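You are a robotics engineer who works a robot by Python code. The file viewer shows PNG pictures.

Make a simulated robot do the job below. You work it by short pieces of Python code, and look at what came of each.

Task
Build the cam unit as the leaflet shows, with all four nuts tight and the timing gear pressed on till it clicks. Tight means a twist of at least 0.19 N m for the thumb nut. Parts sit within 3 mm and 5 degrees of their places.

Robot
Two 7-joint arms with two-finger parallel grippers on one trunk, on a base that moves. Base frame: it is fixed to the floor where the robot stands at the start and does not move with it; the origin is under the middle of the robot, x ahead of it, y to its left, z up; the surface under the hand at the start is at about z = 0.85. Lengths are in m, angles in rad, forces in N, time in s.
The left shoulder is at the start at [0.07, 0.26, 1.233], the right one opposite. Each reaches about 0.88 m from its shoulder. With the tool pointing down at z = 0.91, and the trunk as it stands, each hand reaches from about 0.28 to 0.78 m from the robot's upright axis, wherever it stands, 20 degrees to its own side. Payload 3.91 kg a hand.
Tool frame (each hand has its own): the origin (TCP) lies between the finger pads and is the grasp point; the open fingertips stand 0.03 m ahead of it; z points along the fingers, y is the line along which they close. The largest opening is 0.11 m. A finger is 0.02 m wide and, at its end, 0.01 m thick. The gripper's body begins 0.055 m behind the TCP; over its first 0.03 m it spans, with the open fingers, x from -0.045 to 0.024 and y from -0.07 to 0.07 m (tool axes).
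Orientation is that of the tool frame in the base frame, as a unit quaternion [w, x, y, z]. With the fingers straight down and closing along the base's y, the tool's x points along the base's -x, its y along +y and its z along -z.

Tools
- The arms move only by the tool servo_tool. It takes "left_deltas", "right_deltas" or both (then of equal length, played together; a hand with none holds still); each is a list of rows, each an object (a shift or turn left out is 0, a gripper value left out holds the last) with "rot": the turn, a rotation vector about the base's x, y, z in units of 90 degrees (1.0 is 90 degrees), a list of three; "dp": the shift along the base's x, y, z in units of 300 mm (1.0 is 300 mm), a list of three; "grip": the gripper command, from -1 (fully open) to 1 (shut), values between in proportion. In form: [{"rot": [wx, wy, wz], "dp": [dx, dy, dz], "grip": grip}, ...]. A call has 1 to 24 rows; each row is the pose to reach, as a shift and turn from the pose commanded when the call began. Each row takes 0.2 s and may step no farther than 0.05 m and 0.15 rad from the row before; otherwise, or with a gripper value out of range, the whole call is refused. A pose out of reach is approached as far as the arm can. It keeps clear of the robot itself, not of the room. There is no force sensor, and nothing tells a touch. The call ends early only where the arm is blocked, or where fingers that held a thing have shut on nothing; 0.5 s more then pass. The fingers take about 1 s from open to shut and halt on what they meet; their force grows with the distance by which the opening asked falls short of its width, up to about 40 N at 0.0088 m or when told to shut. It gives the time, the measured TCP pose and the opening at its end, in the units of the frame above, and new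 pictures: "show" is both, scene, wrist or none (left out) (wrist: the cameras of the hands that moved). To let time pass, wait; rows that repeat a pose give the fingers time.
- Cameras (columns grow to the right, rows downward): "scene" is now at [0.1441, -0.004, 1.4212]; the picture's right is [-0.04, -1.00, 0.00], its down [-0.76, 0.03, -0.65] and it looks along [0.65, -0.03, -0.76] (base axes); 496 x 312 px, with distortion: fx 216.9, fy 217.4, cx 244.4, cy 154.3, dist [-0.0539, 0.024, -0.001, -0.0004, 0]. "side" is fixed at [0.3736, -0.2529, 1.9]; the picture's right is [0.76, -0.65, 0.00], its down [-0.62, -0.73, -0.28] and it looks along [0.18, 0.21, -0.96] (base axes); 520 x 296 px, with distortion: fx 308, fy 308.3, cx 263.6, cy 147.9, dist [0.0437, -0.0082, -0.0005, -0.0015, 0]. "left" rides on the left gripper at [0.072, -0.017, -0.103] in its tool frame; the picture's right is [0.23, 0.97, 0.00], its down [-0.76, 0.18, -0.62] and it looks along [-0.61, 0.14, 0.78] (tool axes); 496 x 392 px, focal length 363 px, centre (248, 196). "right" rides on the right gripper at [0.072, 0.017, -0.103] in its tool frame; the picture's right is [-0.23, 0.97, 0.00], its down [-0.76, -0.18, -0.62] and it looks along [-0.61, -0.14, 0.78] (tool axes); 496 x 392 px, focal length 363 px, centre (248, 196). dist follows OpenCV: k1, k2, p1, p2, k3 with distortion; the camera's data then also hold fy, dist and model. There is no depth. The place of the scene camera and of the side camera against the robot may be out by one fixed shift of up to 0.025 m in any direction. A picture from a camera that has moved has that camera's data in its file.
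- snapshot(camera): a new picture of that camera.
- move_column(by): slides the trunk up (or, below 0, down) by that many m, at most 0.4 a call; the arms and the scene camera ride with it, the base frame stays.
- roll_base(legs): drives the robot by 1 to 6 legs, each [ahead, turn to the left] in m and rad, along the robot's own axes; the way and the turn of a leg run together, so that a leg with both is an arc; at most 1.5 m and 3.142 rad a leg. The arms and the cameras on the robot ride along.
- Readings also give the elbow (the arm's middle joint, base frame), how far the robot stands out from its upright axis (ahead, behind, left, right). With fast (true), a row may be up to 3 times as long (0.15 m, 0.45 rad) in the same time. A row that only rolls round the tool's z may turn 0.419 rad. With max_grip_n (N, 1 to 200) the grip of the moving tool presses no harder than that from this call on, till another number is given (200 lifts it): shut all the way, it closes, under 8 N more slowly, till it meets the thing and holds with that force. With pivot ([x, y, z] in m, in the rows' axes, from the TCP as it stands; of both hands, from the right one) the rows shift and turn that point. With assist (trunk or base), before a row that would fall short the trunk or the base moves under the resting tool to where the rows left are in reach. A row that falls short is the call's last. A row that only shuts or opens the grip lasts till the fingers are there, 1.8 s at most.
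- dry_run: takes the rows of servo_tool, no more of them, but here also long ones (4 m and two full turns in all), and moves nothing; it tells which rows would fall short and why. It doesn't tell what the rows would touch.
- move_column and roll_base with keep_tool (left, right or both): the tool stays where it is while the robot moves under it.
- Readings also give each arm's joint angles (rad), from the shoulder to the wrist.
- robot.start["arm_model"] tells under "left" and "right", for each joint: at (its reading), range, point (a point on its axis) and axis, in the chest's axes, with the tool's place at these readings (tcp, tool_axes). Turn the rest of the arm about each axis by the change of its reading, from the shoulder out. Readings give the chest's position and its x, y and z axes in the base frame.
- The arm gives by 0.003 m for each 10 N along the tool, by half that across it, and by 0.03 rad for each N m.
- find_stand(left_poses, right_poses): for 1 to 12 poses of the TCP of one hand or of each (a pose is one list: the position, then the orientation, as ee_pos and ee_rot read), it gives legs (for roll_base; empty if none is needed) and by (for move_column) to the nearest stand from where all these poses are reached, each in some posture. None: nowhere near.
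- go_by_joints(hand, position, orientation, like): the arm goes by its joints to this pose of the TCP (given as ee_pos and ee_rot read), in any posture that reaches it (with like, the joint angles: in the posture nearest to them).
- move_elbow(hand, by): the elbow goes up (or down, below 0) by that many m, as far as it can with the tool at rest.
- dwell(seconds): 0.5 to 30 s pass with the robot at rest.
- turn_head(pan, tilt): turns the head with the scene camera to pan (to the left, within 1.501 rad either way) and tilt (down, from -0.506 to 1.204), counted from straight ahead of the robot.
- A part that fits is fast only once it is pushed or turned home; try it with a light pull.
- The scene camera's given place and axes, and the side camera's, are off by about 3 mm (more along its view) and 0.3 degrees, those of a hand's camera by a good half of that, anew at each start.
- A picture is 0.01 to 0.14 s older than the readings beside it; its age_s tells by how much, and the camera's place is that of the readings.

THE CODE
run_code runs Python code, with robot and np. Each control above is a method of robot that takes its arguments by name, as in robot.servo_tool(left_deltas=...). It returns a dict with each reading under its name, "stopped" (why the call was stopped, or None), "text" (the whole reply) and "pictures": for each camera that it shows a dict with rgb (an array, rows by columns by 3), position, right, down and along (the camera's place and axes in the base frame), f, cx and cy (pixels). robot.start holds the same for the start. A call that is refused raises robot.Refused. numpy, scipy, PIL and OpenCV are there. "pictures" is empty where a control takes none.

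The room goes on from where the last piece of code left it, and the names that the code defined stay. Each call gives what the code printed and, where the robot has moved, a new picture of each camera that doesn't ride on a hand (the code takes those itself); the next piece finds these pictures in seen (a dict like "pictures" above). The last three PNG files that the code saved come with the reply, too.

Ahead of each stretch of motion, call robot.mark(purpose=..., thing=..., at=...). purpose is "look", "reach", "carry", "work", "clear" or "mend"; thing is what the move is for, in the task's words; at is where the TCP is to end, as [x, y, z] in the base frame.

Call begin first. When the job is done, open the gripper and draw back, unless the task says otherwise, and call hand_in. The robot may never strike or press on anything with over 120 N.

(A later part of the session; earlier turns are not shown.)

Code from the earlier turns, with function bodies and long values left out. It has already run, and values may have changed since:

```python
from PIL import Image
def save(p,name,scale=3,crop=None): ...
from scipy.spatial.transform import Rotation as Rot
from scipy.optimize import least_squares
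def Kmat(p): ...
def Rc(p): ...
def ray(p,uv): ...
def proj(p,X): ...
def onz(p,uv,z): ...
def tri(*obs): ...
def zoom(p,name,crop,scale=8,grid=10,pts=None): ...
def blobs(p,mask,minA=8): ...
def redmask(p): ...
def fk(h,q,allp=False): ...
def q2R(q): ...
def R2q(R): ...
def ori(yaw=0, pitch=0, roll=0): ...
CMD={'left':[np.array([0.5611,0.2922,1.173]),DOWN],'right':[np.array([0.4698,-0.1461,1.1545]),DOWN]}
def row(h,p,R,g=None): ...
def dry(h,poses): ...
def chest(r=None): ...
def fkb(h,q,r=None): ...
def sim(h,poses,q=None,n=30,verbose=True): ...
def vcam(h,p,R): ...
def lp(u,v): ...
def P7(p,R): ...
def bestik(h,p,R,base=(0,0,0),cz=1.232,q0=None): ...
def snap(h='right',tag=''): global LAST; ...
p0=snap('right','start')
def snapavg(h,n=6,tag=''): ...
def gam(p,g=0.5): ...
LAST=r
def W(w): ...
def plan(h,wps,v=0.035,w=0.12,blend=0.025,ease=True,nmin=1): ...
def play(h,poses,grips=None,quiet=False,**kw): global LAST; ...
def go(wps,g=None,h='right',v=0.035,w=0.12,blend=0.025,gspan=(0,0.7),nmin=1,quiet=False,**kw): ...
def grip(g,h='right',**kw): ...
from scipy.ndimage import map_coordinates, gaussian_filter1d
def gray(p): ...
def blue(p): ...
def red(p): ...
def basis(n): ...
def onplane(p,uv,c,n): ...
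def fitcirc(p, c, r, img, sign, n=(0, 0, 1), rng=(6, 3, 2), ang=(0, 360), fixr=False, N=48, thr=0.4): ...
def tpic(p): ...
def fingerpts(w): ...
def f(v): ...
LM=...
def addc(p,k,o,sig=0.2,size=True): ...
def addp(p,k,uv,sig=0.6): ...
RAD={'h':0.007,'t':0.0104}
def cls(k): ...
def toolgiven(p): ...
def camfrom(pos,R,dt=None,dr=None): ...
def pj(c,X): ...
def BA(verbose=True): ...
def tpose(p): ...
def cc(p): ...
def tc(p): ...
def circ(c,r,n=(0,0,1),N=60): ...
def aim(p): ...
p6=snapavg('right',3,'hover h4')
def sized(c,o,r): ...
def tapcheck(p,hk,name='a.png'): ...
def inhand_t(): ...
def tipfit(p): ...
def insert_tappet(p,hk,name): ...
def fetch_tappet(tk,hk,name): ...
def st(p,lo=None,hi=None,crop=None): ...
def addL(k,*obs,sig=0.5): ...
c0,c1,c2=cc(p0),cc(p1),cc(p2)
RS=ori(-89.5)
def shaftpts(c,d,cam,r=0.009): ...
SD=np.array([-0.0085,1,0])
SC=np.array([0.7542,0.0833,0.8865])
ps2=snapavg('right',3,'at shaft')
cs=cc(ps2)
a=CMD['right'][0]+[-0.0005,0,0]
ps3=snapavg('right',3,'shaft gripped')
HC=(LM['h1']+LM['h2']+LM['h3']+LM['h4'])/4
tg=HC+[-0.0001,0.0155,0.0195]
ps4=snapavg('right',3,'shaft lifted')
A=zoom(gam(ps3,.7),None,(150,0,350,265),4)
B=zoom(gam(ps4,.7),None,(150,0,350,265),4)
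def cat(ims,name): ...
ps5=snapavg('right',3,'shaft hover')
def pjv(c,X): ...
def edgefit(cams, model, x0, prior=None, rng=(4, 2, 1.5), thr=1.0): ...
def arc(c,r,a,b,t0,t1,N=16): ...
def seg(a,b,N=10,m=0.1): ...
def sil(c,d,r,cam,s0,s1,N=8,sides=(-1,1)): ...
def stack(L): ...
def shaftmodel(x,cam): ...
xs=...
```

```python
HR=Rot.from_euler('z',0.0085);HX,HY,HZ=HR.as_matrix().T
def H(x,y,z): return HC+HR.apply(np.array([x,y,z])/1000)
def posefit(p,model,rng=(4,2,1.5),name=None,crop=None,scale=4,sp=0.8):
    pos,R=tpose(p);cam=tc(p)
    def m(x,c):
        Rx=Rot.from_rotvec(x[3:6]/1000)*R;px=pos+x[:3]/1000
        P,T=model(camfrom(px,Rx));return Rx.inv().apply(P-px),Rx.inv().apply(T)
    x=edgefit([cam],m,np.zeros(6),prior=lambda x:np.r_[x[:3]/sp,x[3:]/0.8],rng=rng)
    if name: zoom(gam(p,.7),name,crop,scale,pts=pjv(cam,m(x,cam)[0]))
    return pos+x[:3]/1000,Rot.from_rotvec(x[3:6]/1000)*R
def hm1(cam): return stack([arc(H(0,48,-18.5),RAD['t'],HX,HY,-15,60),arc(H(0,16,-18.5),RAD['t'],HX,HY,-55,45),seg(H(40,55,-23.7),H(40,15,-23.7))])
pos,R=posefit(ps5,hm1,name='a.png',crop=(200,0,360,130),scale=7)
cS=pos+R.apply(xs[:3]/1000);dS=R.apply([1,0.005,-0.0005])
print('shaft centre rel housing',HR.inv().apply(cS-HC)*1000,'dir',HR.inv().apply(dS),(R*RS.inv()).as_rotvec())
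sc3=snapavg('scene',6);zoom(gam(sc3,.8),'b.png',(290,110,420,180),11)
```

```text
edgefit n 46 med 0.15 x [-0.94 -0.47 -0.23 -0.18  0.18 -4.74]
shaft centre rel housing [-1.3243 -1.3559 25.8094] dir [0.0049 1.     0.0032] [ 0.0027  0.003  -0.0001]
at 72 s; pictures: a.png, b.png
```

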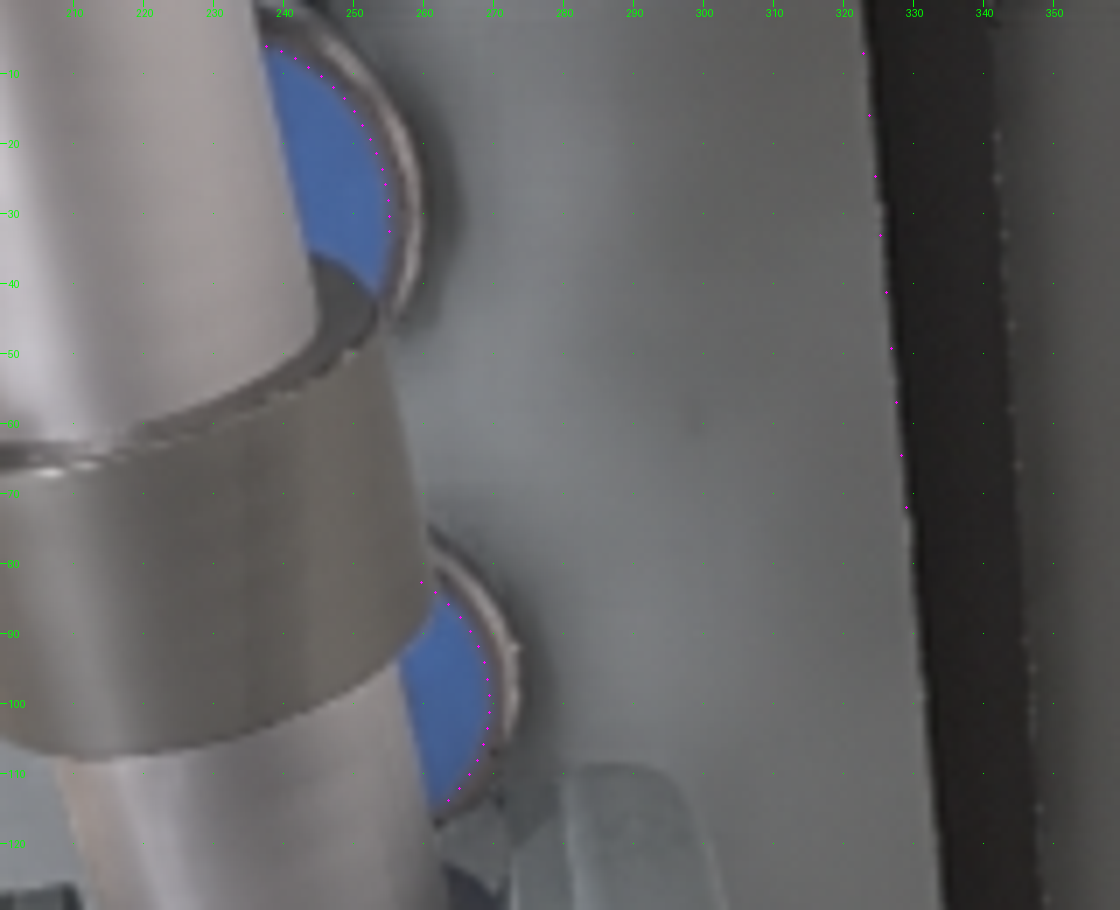

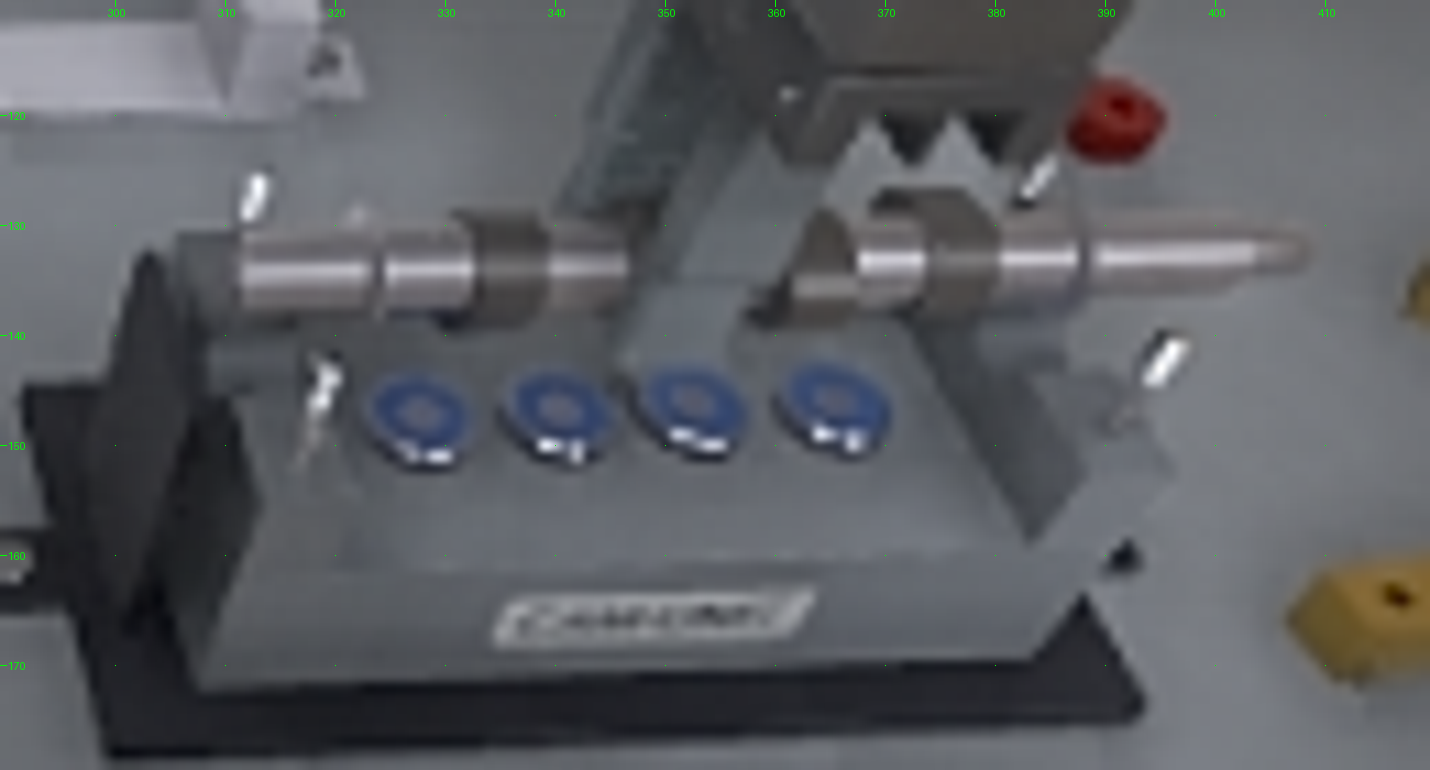

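```python
def edgefit(cams,model,x0,prior=None,rng=(4,2,1.5),thr=1.0,quiet=False):
    x=np.array(x0,float)
    for R_ in rng:
        data=[]
        for cam in cams:
            P,T=model(x,cam);uv=pjv(cam,P);t=pjv(cam,P+1e-4*T)-uv;n=np.c_[t[:,1],-t[:,0]];n/=np.linalg.norm(n,axis=1)[:,None]
            s=np.arange(-R_-1,R_+1.01,0.1);q=uv[:,None,:]+s[None,:,None]*n[:,None,:];img=cam['rgb'].astype(float)
            if img.ndim==2: img=img[...,None]
            g=np.sqrt(sum(gaussian_filter1d(map_coordinates(img[...,c],[q[...,1],q[...,0]],order=1,mode='nearest'),6,order=1,axis=1)**2 for c in range(img.shape[2])))*10
            k=np.argmax(g[:,10:-10],1)+10;I=np.arange(len(k));ok=(g[I,k]>thr)&(k>10)&(k<len(s)-11)&(uv.min(1)>1)&(uv[:,0]<494)
            data.append((cam,q[I,k],n,ok))
        def fe(x): return np.concatenate([((pjv(cam,model(x,cam)[0])-E)*n).sum(1)[ok] for cam,E,n,ok in data])
        def f(x):
            r=fe(x);r=np.sign(r)*0.4*np.sqrt(np.log1p((r/0.4)**2))
            return np.r_[r/0.6,np.atleast_1d(prior(x)) if prior else []]
        s_=least_squares(f,x);x=s_.x
    if not quiet: print('edgefit n',len(s_.fun),'med',np.median(np.abs(fe(x))).round(2),'x',x.round(2))
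    return x
RS2=Rot.from_rotvec([-0.002,0,0.001])*RS
go([(CMD['right'][0]+[0.0009,0.0012,-0.0125],RS2)],v=0.007)
ps6=snapavg('right',3,'shaft low')
pos,R=posefit(ps6,hm1,name='a.png',crop=(200,0,360,150),scale=7)
cS=pos+R.apply(xs[:3]/1000);dS=R.apply([1,0.005,-0.0005])
print('shaft centre rel housing',HR.inv().apply(cS-HC)*1000,'dir',HR.inv().apply(dS))
pos,R=tpose(ps6);print('by readings',HR.inv().apply(pos+R.apply(xs[:3]/1000)-HC)*1000)
sc3=snapavg('scene',6);zoom(gam(sc3,.8),'b.png',(290,110,420,180),11)
```

```text
t 72.7 cmd [ 0.5766 -0.0215  0.9555] err mm [ 0.  -2.1  0.6] mrad [5. 6. 4.] w 0.023 q [2.22, 0.593, -2.114, 2.002, -1.211, 0.419, -1.805] elb [0.4363, -0.2167, 1.2784] cz 1.093
edgefit n 39 med 0.28 x [-0.61 -0.03 -0.07 -0.04  0.06 -0.06]
shaft centre rel housing [ 0.3846  0.0576 13.7531] dir [-0.0018  1.      0.0041]
by readings [ 0.9937  0.087  13.8255]
at 73 s; pictures: scene, side, a.png, b.png
```

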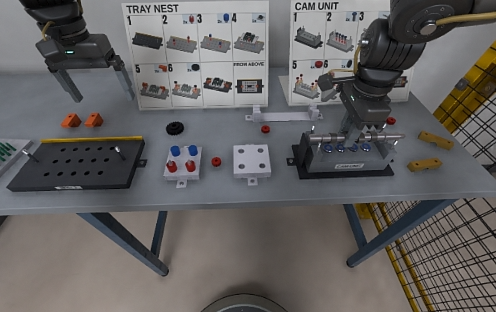

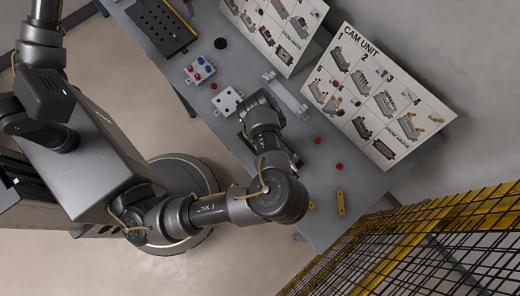

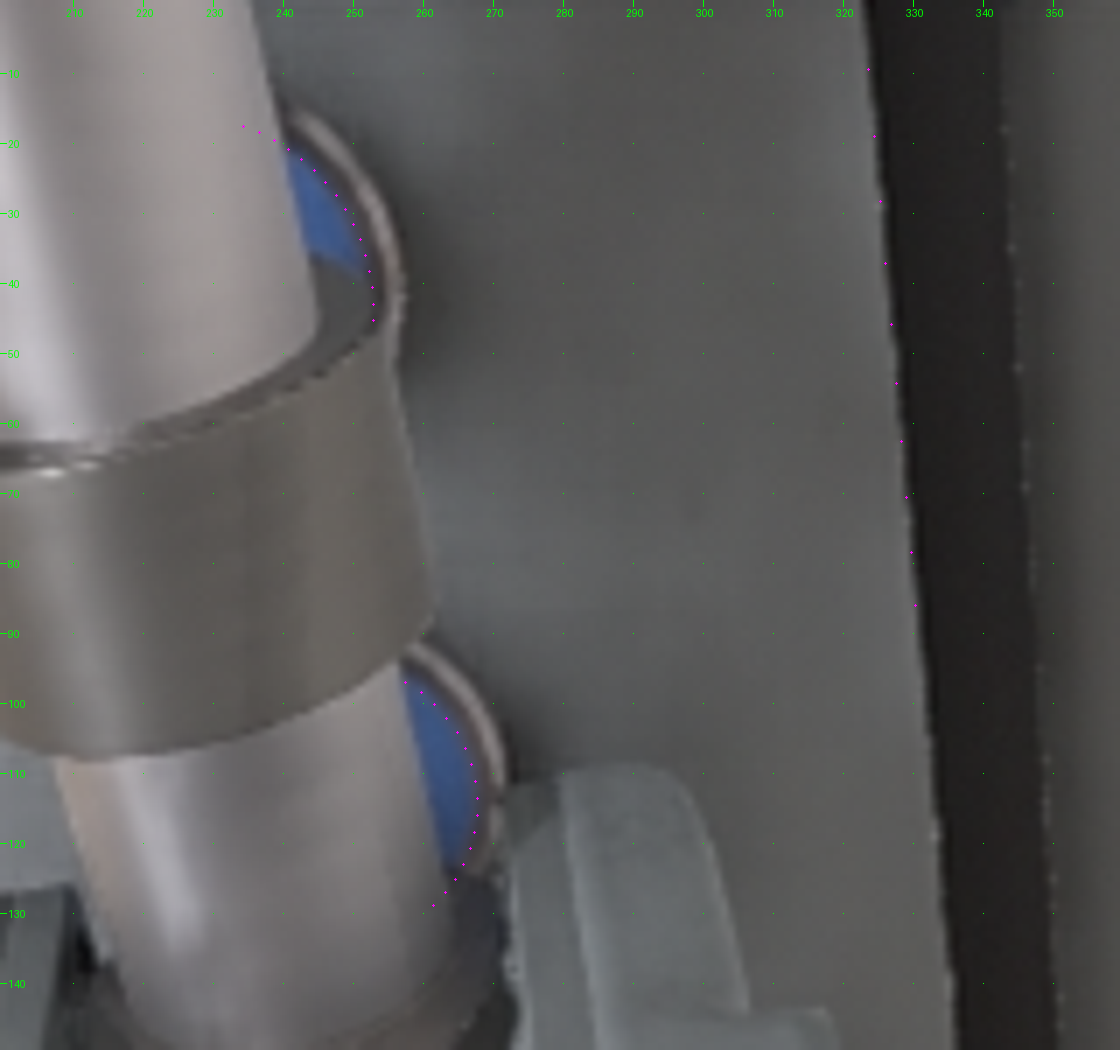

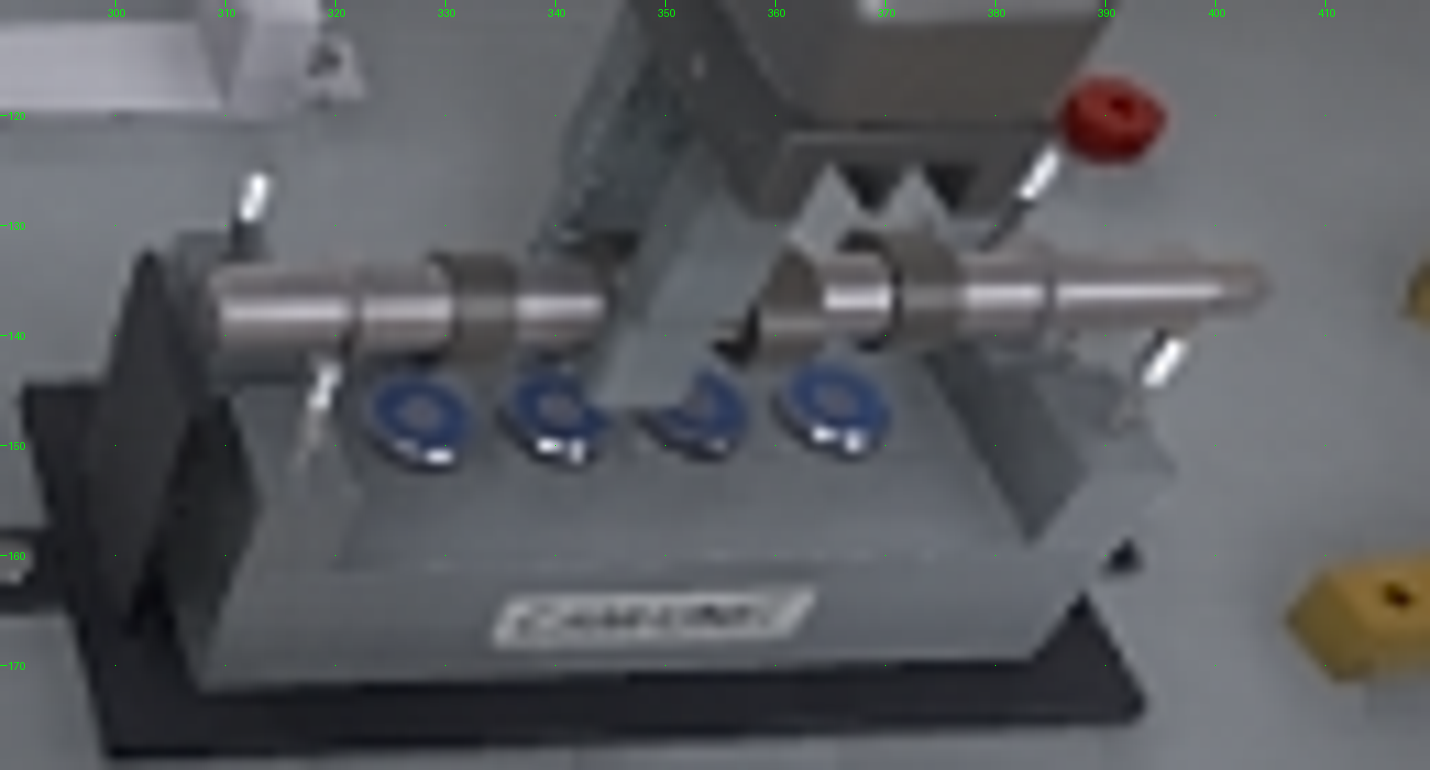

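```python
def shaftchk():
    q=snapavg('right',2,'shaft chk')
    x=edgefit([tc(q)],shaftmodel,xs,prior=lambda x:[x[4]/30,(x[6]-xs[6])/0.01,(x[5]-xs[5])/0.01,(x[7]-xs[7])/0.01],rng=(3,1.5,1.2))
    pos,R=tpose(q);print('rel',HR.inv().apply(pos+R.apply(x[:3]/1000)-HC)*1000,HR.inv().apply(R.apply([1,x[3]/1000,x[4]/1000])))
    return x
x0=shaftchk()
go([(CMD['right'][0]+[-0.0004,0,-0.007],RS2)],v=0.004)
x1=shaftchk()
if abs(x1[4]-x0[4])<8 and abs(x1[2]-x0[2])<0.4:
    go([(CMD['right'][0]+[0,0,-0.0065],RS2)],v=0.004)
    x2=shaftchk()
sc3=snapavg('scene',6);zoom(gam(sc3,.8),'b.png',(290,110,420,180),11)
```

```text
edgefit n 130 med 0.19 x [-15.69  -0.11  19.06   4.78  -0.67   9.05  11.54   6.96]
rel [ 0.9758  0.0143 13.7719] [-0.0021  1.      0.0043]
t 73.7 cmd [ 0.5762 -0.0215  0.9485] err mm [ 0.2 -1.9 -1. ] mrad [3. 4. 2.] w 0.023 q [2.206, 0.597, -2.117, 2.009, -1.206, 0.4, -1.799] elb [0.4443, -0.2207, 1.2754] cz 1.093
edgefit n 129 med 0.2 x [-15.62  -0.07  18.97   4.73  -1.6    9.05  11.54   6.96]
rel [ 0.8044 -0.331   5.9043] [-0.001   1.      0.0046]
t 74.6 cmd [ 0.5762 -0.0215  0.942 ] err mm [-0.4 -0.2 -0.6] mrad [2. 6. 2.] w 0.023 q [2.19, 0.593, -2.117, 2.012, -1.199, 0.386, -1.792] elb [0.4457, -0.2149, 1.2697] cz 1.093
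edgefit n 130 med 0.19 x [-15.59  -0.08  18.93   5.19  -1.65   9.05  11.54   6.96]
rel [ 0.3142  0.722  -0.06  ] [-0.002   1.      0.0013]
at 75 s; pictures: scene, side, b.png
```

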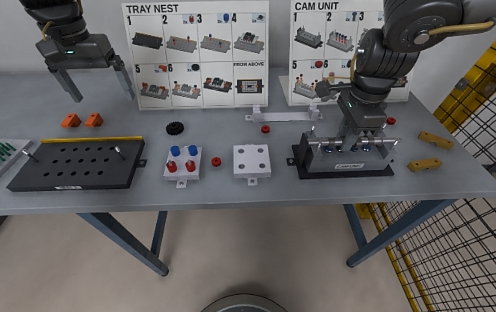

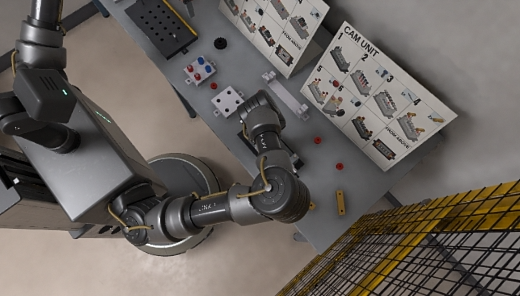

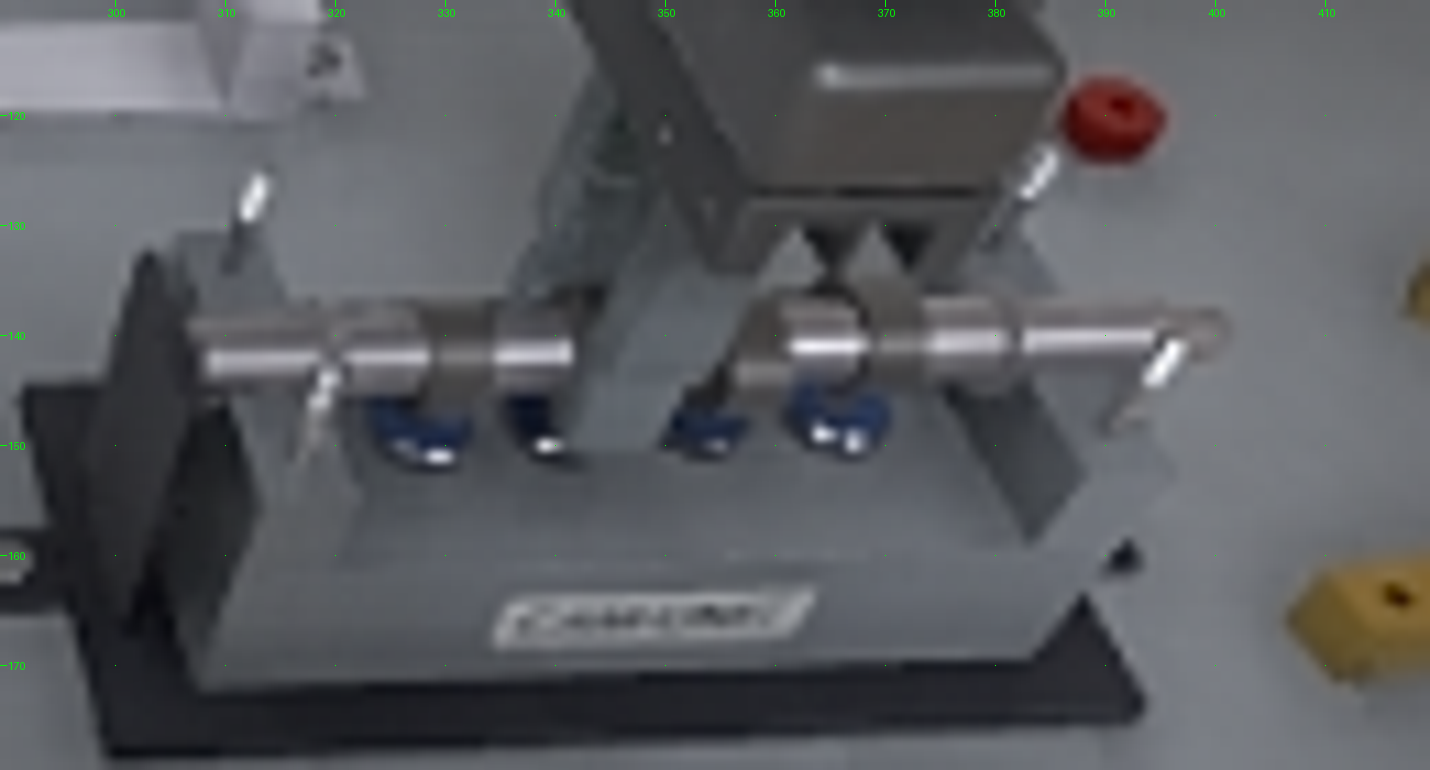

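```python
robot.mark(purpose='clear',thing='camshaft',at=(CMD['right'][0]+[0,0,0.06]).tolist())
grip(W(0.042));x3=shaftchk()
zoom(gam(p0,.8),'a.png',(105,65,225,200),9);zoom(gam(p6,.8),'b.png',(215,205,280,270),12);zoom(gam(sc3,.8),'c.png',(395,120,465,180),12)
```

```text
t 75.3 cmd [ 0.5762 -0.0215  0.942 ] err mm [ 0.3  0.1 -0.2] mrad [2. 6. 2.] w 0.042 q [2.192, 0.593, -2.117, 2.009, -1.201, 0.387, -1.794] elb [0.4457, -0.2149, 1.2697] cz 1.0931
edgefit n 128 med 0.19 x [-15.47  -0.46  20.15   4.47  -1.64   9.05  11.54   6.96]
rel [ 0.1219  1.0373 -0.8559] [-0.0015  1.      0.0027]
at 75 s; pictures: scene, side, a.png, b.png, c.png
```

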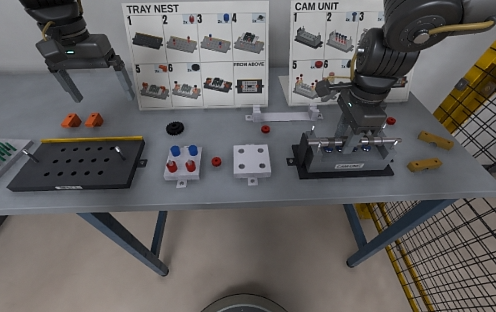

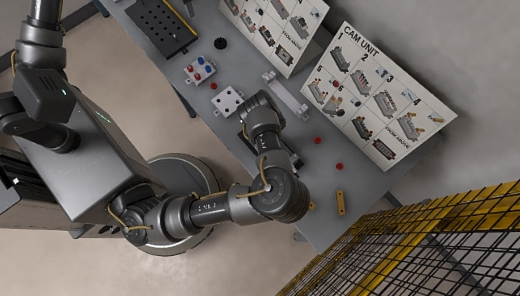

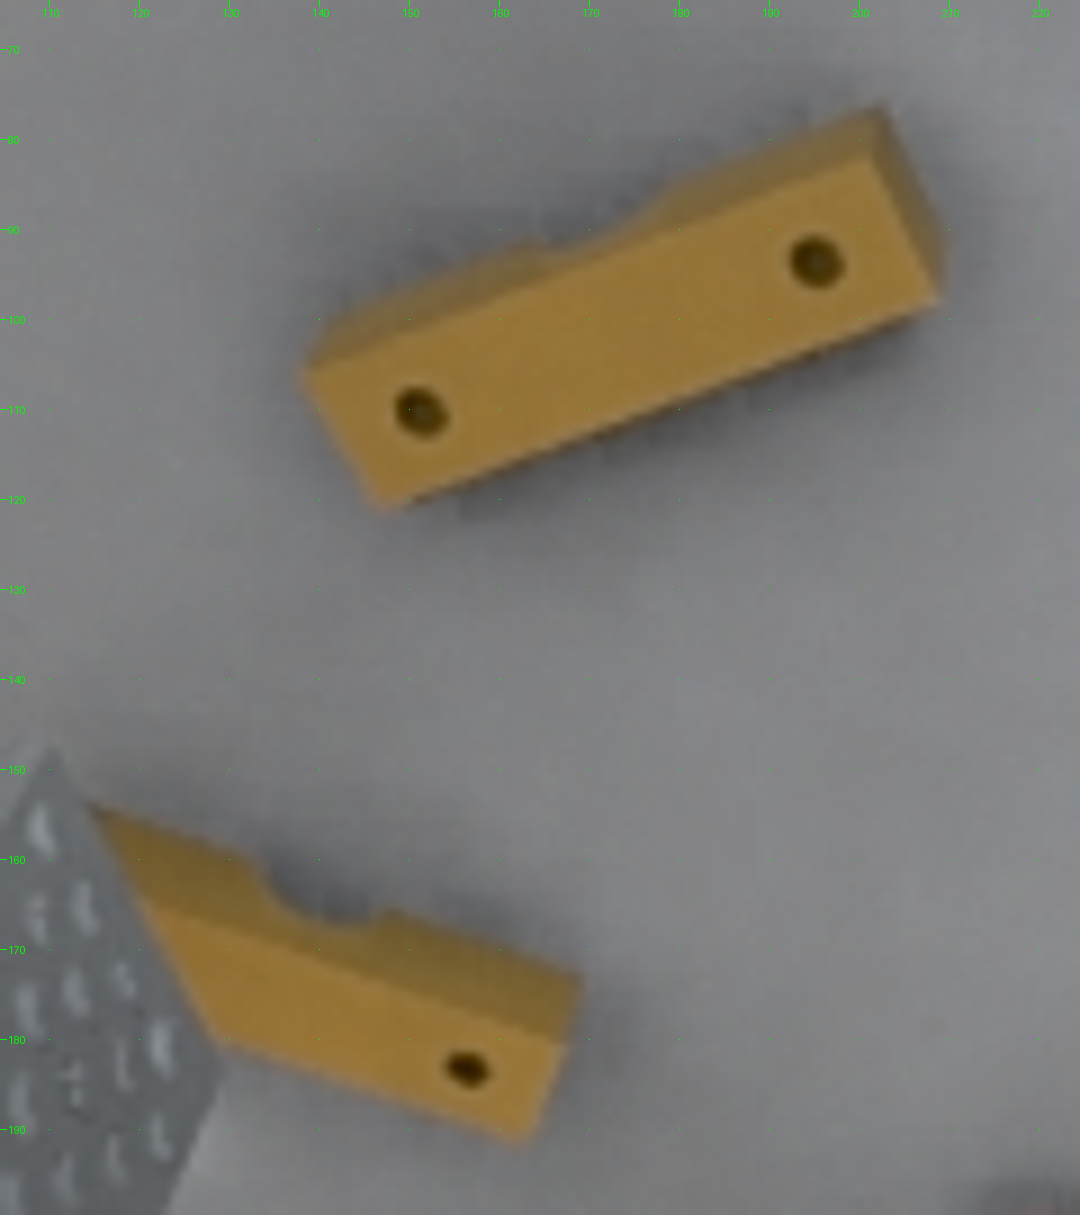

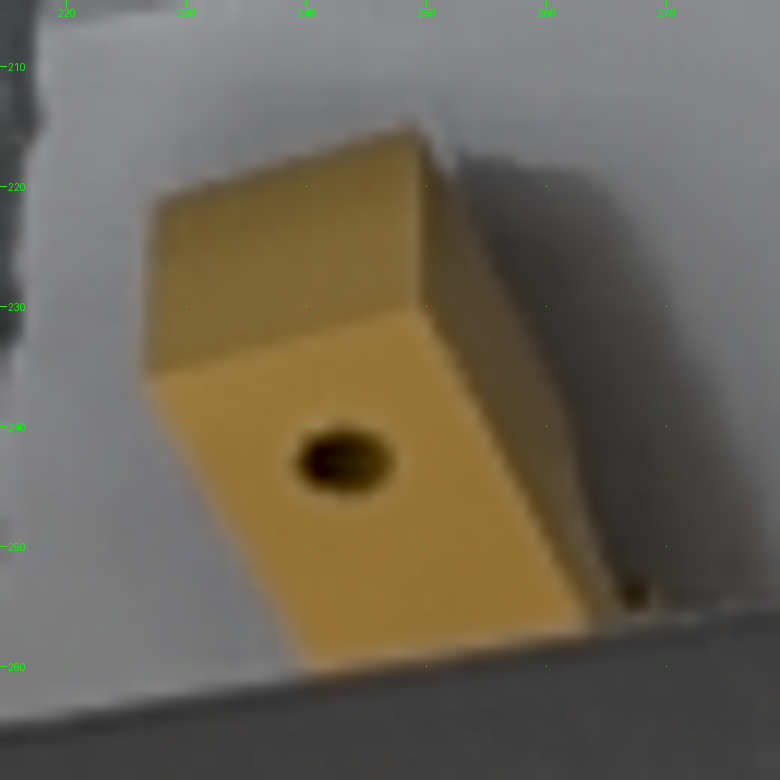

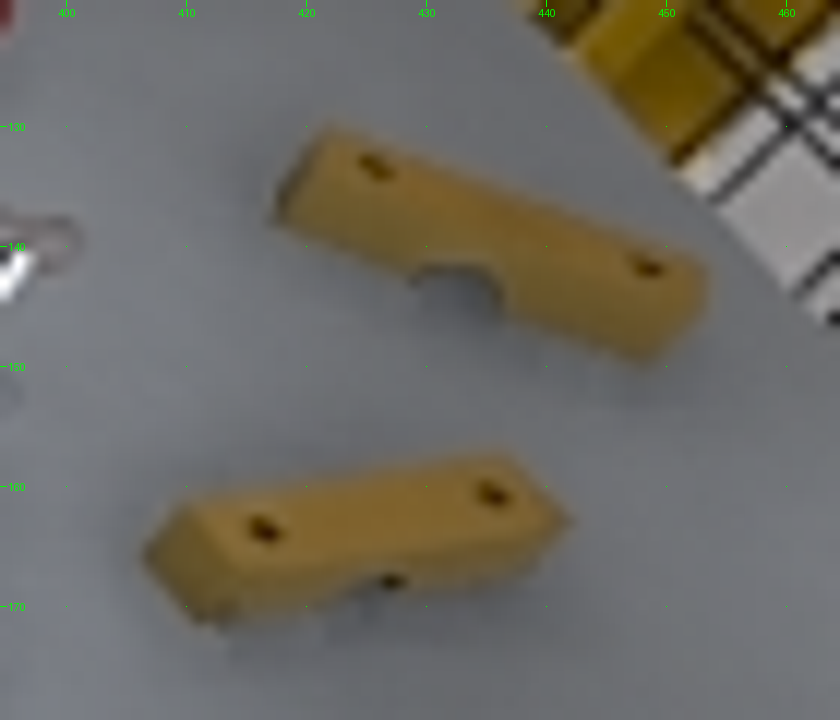

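```python
c6=cc(p6)
X,e=tri((c0,(195.2,93.6)),(c6,(243,242.8)));print(X,e)
print(tri((c0,(202.5,75.7)),(c6,(227.2,221.2))))
zc=X[2]
hA,hB=onz(c0,(195.2,93.6),zc),onz(c0,(151.2,110.3),zc);print(hA,hB,np.linalg.norm(hA-hB))
C1=(hA+hB)/2;d=hA-hB;yaw1=np.degrees(np.arctan2(-d[0],d[1]));print(C1,yaw1)
h2=onz(c0,(156.4,183.2),zc);d=onz(c0,(163,192),zc)-onz(c0,(128,179.8),zc);d/=np.linalg.norm(d);C2=h2-0.028*d;yaw2=np.degrees(np.arctan2(-d[0],d[1]));print(C2,yaw2)
a=CMD['right'][0];RC1=ori(yaw1-180)
wps=[([a[0],a[1],1.005],RS),([C1[0],-0.2,1.01],ori(-160)),(C1+[0,0,0.11],RC1),(aim(C1+[0,0,0.065]),RC1)]
print(dry('right',wps+[(C1+[0,0,0.016],RC1)]));sim('right',wps+[(C1+[0,0,0.016],RC1)])
```

```text
[ 0.5421 -0.2215  0.8682] [0.03, 0.03]
(array([ 0.5307, -0.2112,  0.8503]), [0.15, 0.15])
[ 0.5421 -0.2215  0.8682] [ 0.5496 -0.2772  0.8682] 0.0561501943307668
[ 0.5459 -0.2493  0.8682] 7.709007265328507
[ 0.6315 -0.333   0.8682] -38.541972629085585
every row is in reach
[ 0.5762 -0.0215  1.005 ] q [ 2.31  0.58 -2.09  1.96 -1.27  0.53 -1.84] elbow [ 0.422 -0.21   1.305] wrist [ 0.576 -0.021  1.195] err 0.0
[ 0.5459 -0.2     1.01  ] q [ 2.49  0.93 -2.3   1.91 -1.47  0.49 -1.11] elbow [ 0.333 -0.317  1.274] wrist [ 0.546 -0.2    1.2  ] err 0.0051
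[ 0.5459 -0.2493  0.9782] q [ 2.47  1.02 -2.38  1.83 -1.47  0.41 -1.04] elbow [ 0.322 -0.337  1.249] wrist [ 0.546 -0.249  1.168] err 0.0
[ 0.5466 -0.2497  0.9337] q [ 2.39  1.05 -2.39  1.86 -1.38  0.33 -1.01] elbow [ 0.328 -0.344  1.228] wrist [ 0.547 -0.25   1.124] err 0.0
[ 0.5459 -0.2493  0.8842] q [ 2.28  1.07 -2.41  1.88 -1.29  0.24 -0.98] elbow [ 0.336 -0.348  1.205] wrist [ 0.546 -0.249  1.074] err 0.0
at 75 s; pictures: scene, side
```

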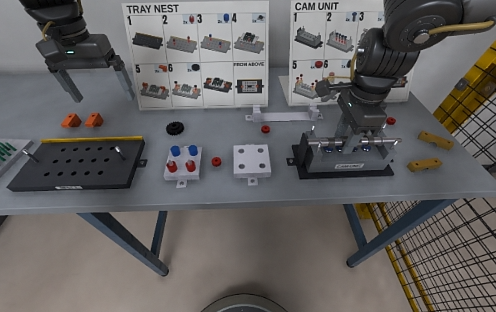

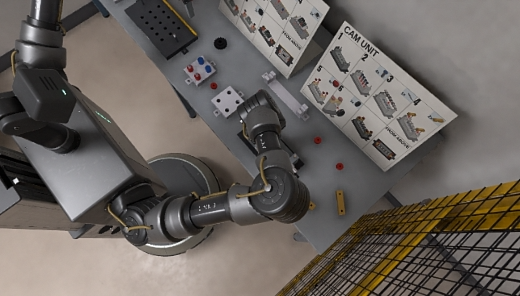

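```python
robot.mark(purpose='reach',thing='first bearing cap',at=(C1+[0,0,0.017]).tolist())
go(wps,g=W(0.096),v=0.03,blend=0.03,gspan=(0.3,0.8))
print(LAST['stands out'])
pc1=snapavg('right',3,'hover cap1');save(pc1,'r.png',2)
def capgeo(c,R,cam,L=40,Wd=10,Hh=18,rh=3.5,holes=True,ends=True,bottom=True):
    # cap frame: origin top centre, y long axis, z up
    ex,ey,ez=R.as_matrix().T;P=lambda x,y,z:c+(ex*x+ey*y+ez*z)/1000
    s=np.sign((cam['position']-c)@ex)
    Ls=[seg(P(Wd,-L,0),P(Wd,L,0),14),seg(P(-Wd,-L,0),P(-Wd,L,0),14)]
    if bottom: Ls+=[seg(P(s*Wd,-L,-Hh),P(s*Wd,-10,-Hh),6),seg(P(s*Wd,10,-Hh),P(s*Wd,L,-Hh),6)]
    if ends: Ls+=[seg(P(-Wd,L,0),P(Wd,L,0),6),seg(P(-Wd,-L,0),P(Wd,-L,0),6)]
    if holes: Ls+=[arc(P(0,y,0),rh/1000,ex,ey,0,340,18) for y in(-28,28)]
    return stack(Ls)
def capmodel(x,cam): return capgeo(x[:3]/1000,Rot.from_euler('z',x[3],degrees=True),cam,*x[4:8])
x=edgefit([cc(pc1)],capmodel,np.r_[C1*1000,yaw1,40,10,18,3.5],rng=(6,3,1.5),prior=lambda x:(x[4:8]-[40,10,18,3.5])/0.5)
zoom(gam(pc1,.7),'a.png',(130,40,360,160),6,pts=pjv(cc(pc1),capmodel(x,cc(pc1))[0]))
```

```text
t 79.6 cmd [ 0.5466 -0.2497  0.9337] err mm [0.  0.9 1.3] mrad [2. 2. 4.] w 0.096 q [2.426, 1.023, -2.468, 1.873, -1.332, 0.351, -0.997] elb [0.3265, -0.3385, 1.236] cz 1.0927
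[0.615, 0.284, 0.501, 0.656]
edgefit n 92 med 0.09 x [ 547.06 -250.65  868.64    7.85   40.09   10.15   17.69    3.32]
at 80 s; pictures: scene, side, r.png, a.png
```

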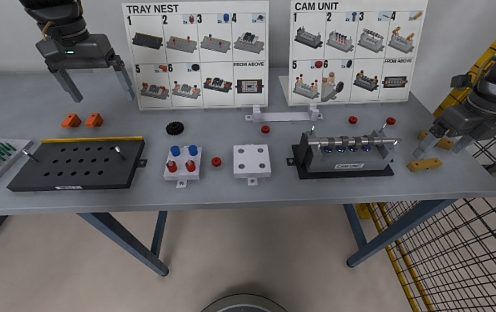

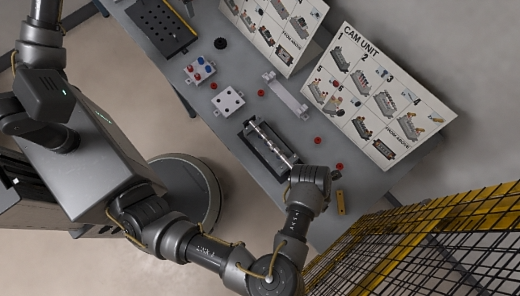

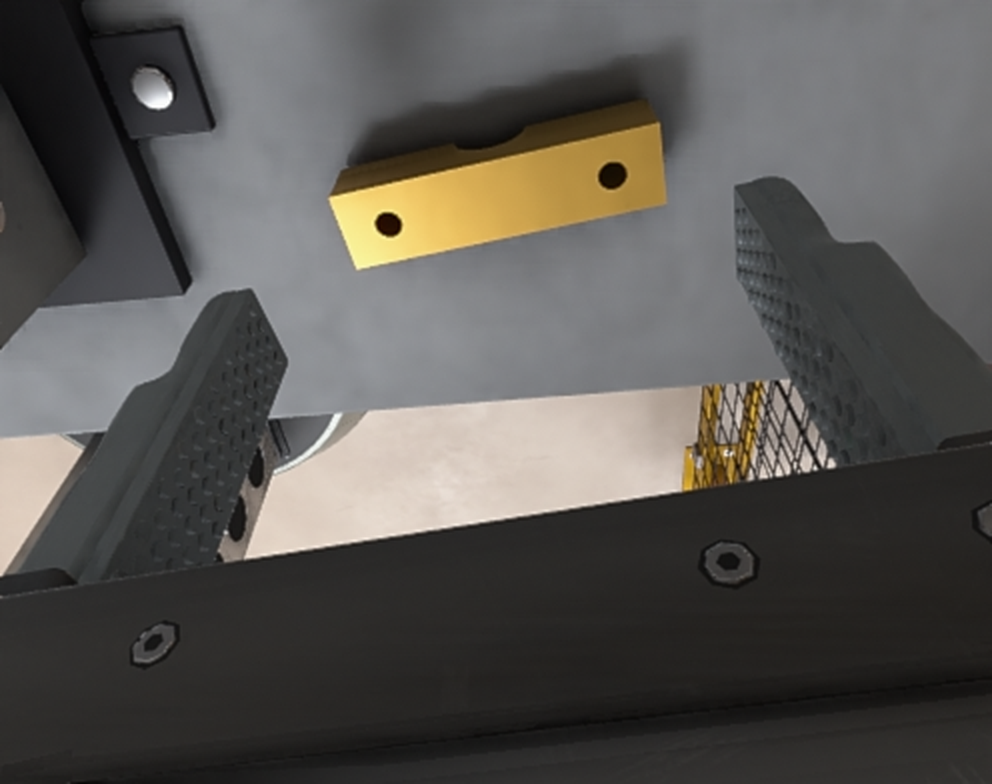

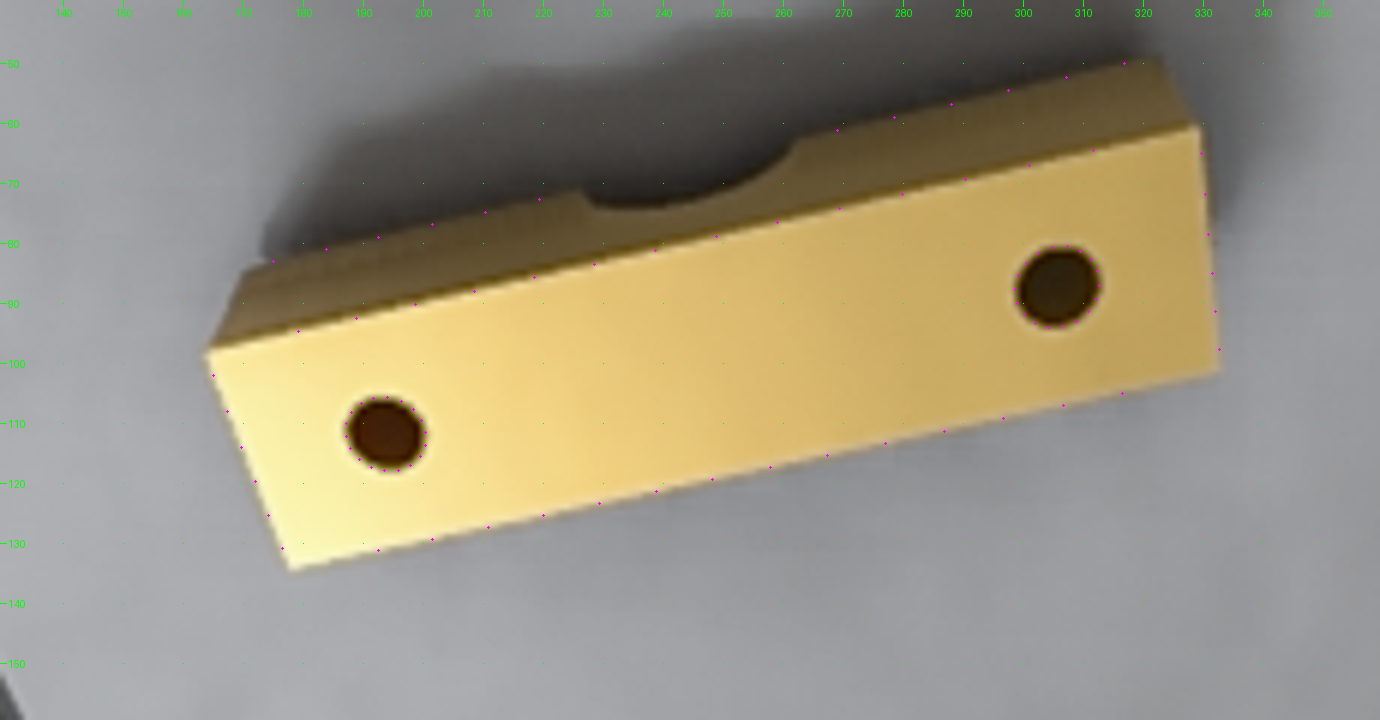

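```python
def pickcap(x,p,side,name):
    pos,R=tpose(p);off=pos-p['cmd'][0]
    Rg=ori(x[3]-180-0.2);tg=x[:3]/1000+[0,0,0.016]-off
    go([(tg+[0,0,0.025],Rg),(tg,Rg)],v=0.018)
    grip(1,max_grip_n=20)
    assert 0.076<LAST['right_width']<0.083
    t=H(0,side*88,18+16)
    robot.mark(purpose='carry',thing=name,at=t.tolist())
    wps=[(tg+[0,0,0.05],Rg),([tg[0]*0.7+0.3*t[0],tg[1]+0.03,1.015],Rot.from_rotvec((RS*Rg.inv()).as_rotvec()*0.35)*Rg),(aim([t[0],t[1],1.017]),RS)]
    print(dry('right',wps))
    go(wps,v=0.028,blend=0.03)
    q=snapavg('right',3,'cap hover');save(q,'r.png',2);return q
pc2=pickcap(x,pc1,1,'first bearing cap')
```

```text
t 80.9 cmd [ 0.5476 -0.2511  0.884 ] err mm [ 1.7  0.2 -0.1] mrad [2. 2. 5.] w 0.096 q [2.278, 1.061, -2.417, 1.869, -1.279, 0.25, -0.995] elb [0.3369, -0.3464, 1.2049] cz 1.0923
t 82.3 cmd [ 0.5476 -0.2511  0.884 ] err mm [0.7 0.3 0.6] mrad [-0.  6. -1.] w 0.0801 q [2.278, 1.063, -2.417, 1.869, -1.283, 0.251, -0.988] elb [0.337, -0.3447, 1.2048] cz 1.0923
every row is in reach
t 86.2 cmd [0.575  0.0498 1.0175] err mm [ 0.3 -0.1 -1.4] mrad [ 6.  3. -6.] w 0.0801 q [2.346, 0.405, -2.098, 1.927, -1.145, 0.597, -1.672] elb [0.4363, -0.148, 1.3289] cz 1.0927
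at 86 s; pictures: scene, side, r.png
```

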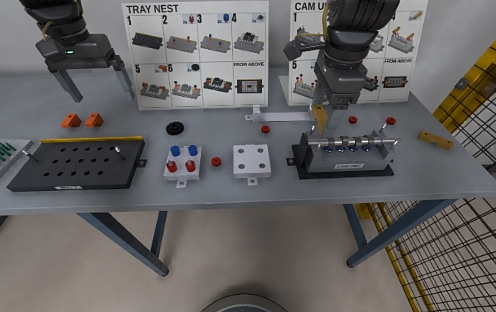

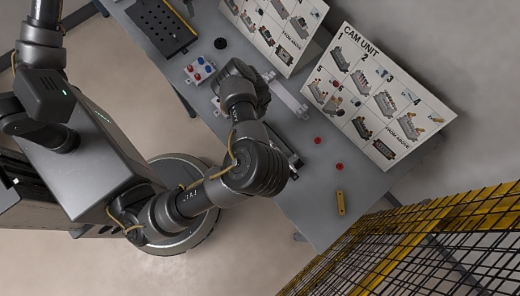

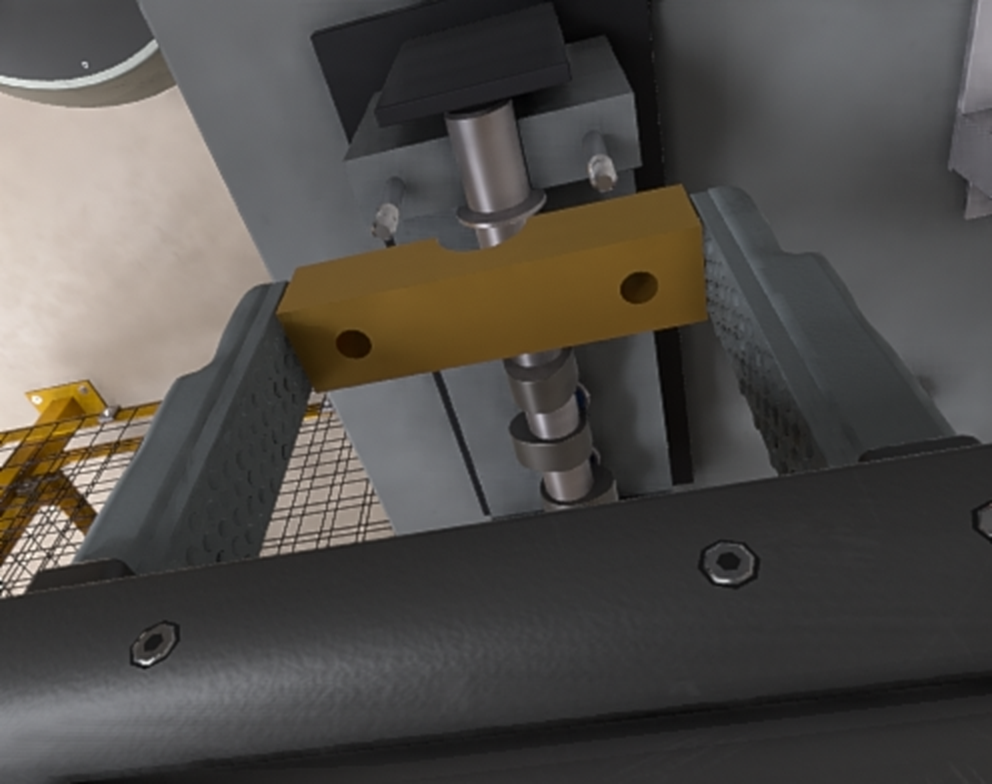

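```python
FLIP=Rot.from_euler('y',180,degrees=True)
def capin(x,cam): return capgeo(x[:3]/1000,Rot.from_rotvec(x[3:6]/1000)*FLIP,cam,40,10,x[6],x[7],ends=False)
def fitcapin(p,x0=(0,0,16,0,0,0,18,3.4)):
    return edgefit([tc(p)],capin,x0,prior=lambda x:[x[1]/0.3,x[3]/3,x[4]/10,x[5]/10,(x[6]-18)/0.2,(x[7]-3.4)/0.3])
xc=fitcapin(pc2)
ZS=28.8
def wallL(cam,studs=True):
    L=[seg(H(-40,98,0),H(-12,98,0),10),seg(H(12,98,0),H(40,98,0),10),seg(H(40,78,0),H(40,98,0),8),seg(H(40,98,0),H(40,98,-55),8),seg(H(40,-10,-23.7),H(40,-60,-23.7),8)]
    if studs: L+=[arc(H(x,88,ZS),0.0021,HX,HY,0,330,12) for x in(-28,28)]
    return stack(L)
def caprel(p,xc,model,side,name='a.png',crop=(150,20,350,200)):
    pos,R=posefit(p,model,name=name,crop=crop,scale=7,rng=(2.5,1.5,1.2))
    Rc_=R*Rot.from_rotvec(xc[3:6]/1000)*FLIP;c=pos+R.apply(xc[:3]/1000)
    B=[HR.inv().apply(c+Rc_.apply([0,y,-0.018])-H(0,side*88,ZS))*1000 for y in(-0.028,0.028)]
    print('hole bottoms rel stud tops',B[0].round(2),B[1].round(2),'tilt',(Rc_.apply([0,0,1])[:2]*1000).round(1))
    return (B[0]+B[1])/2000,(B[1][1]-B[0][1])/(B[1][0]-B[0][0])
e,ey=caprel(pc2,xc,wallL,1);print(e,ey)
zoom(gam(pc2,.7),'b.png',(130,80,370,205),6,pts=pjv(tc(pc2),capin(xc,tc(pc2))[0]))
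```

```text
edgefit n 82 med 0.11 x [-0.13  0.02 15.45 -0.62  2.84 -0.51 18.07  3.45]
edgefit n 72 med 0.11 x [ 0.2  -0.41 -0.92 -0.16  0.09 -0.07]
hole bottoms rel stud tops [-27.56  -0.18  30.92] [28.44 -0.31 30.91] tilt [ 0.2 -7.8]
[ 0.0004 -0.0002  0.0309] -0.0022045932510550174
at 86 s; pictures: a.png, b.png
```

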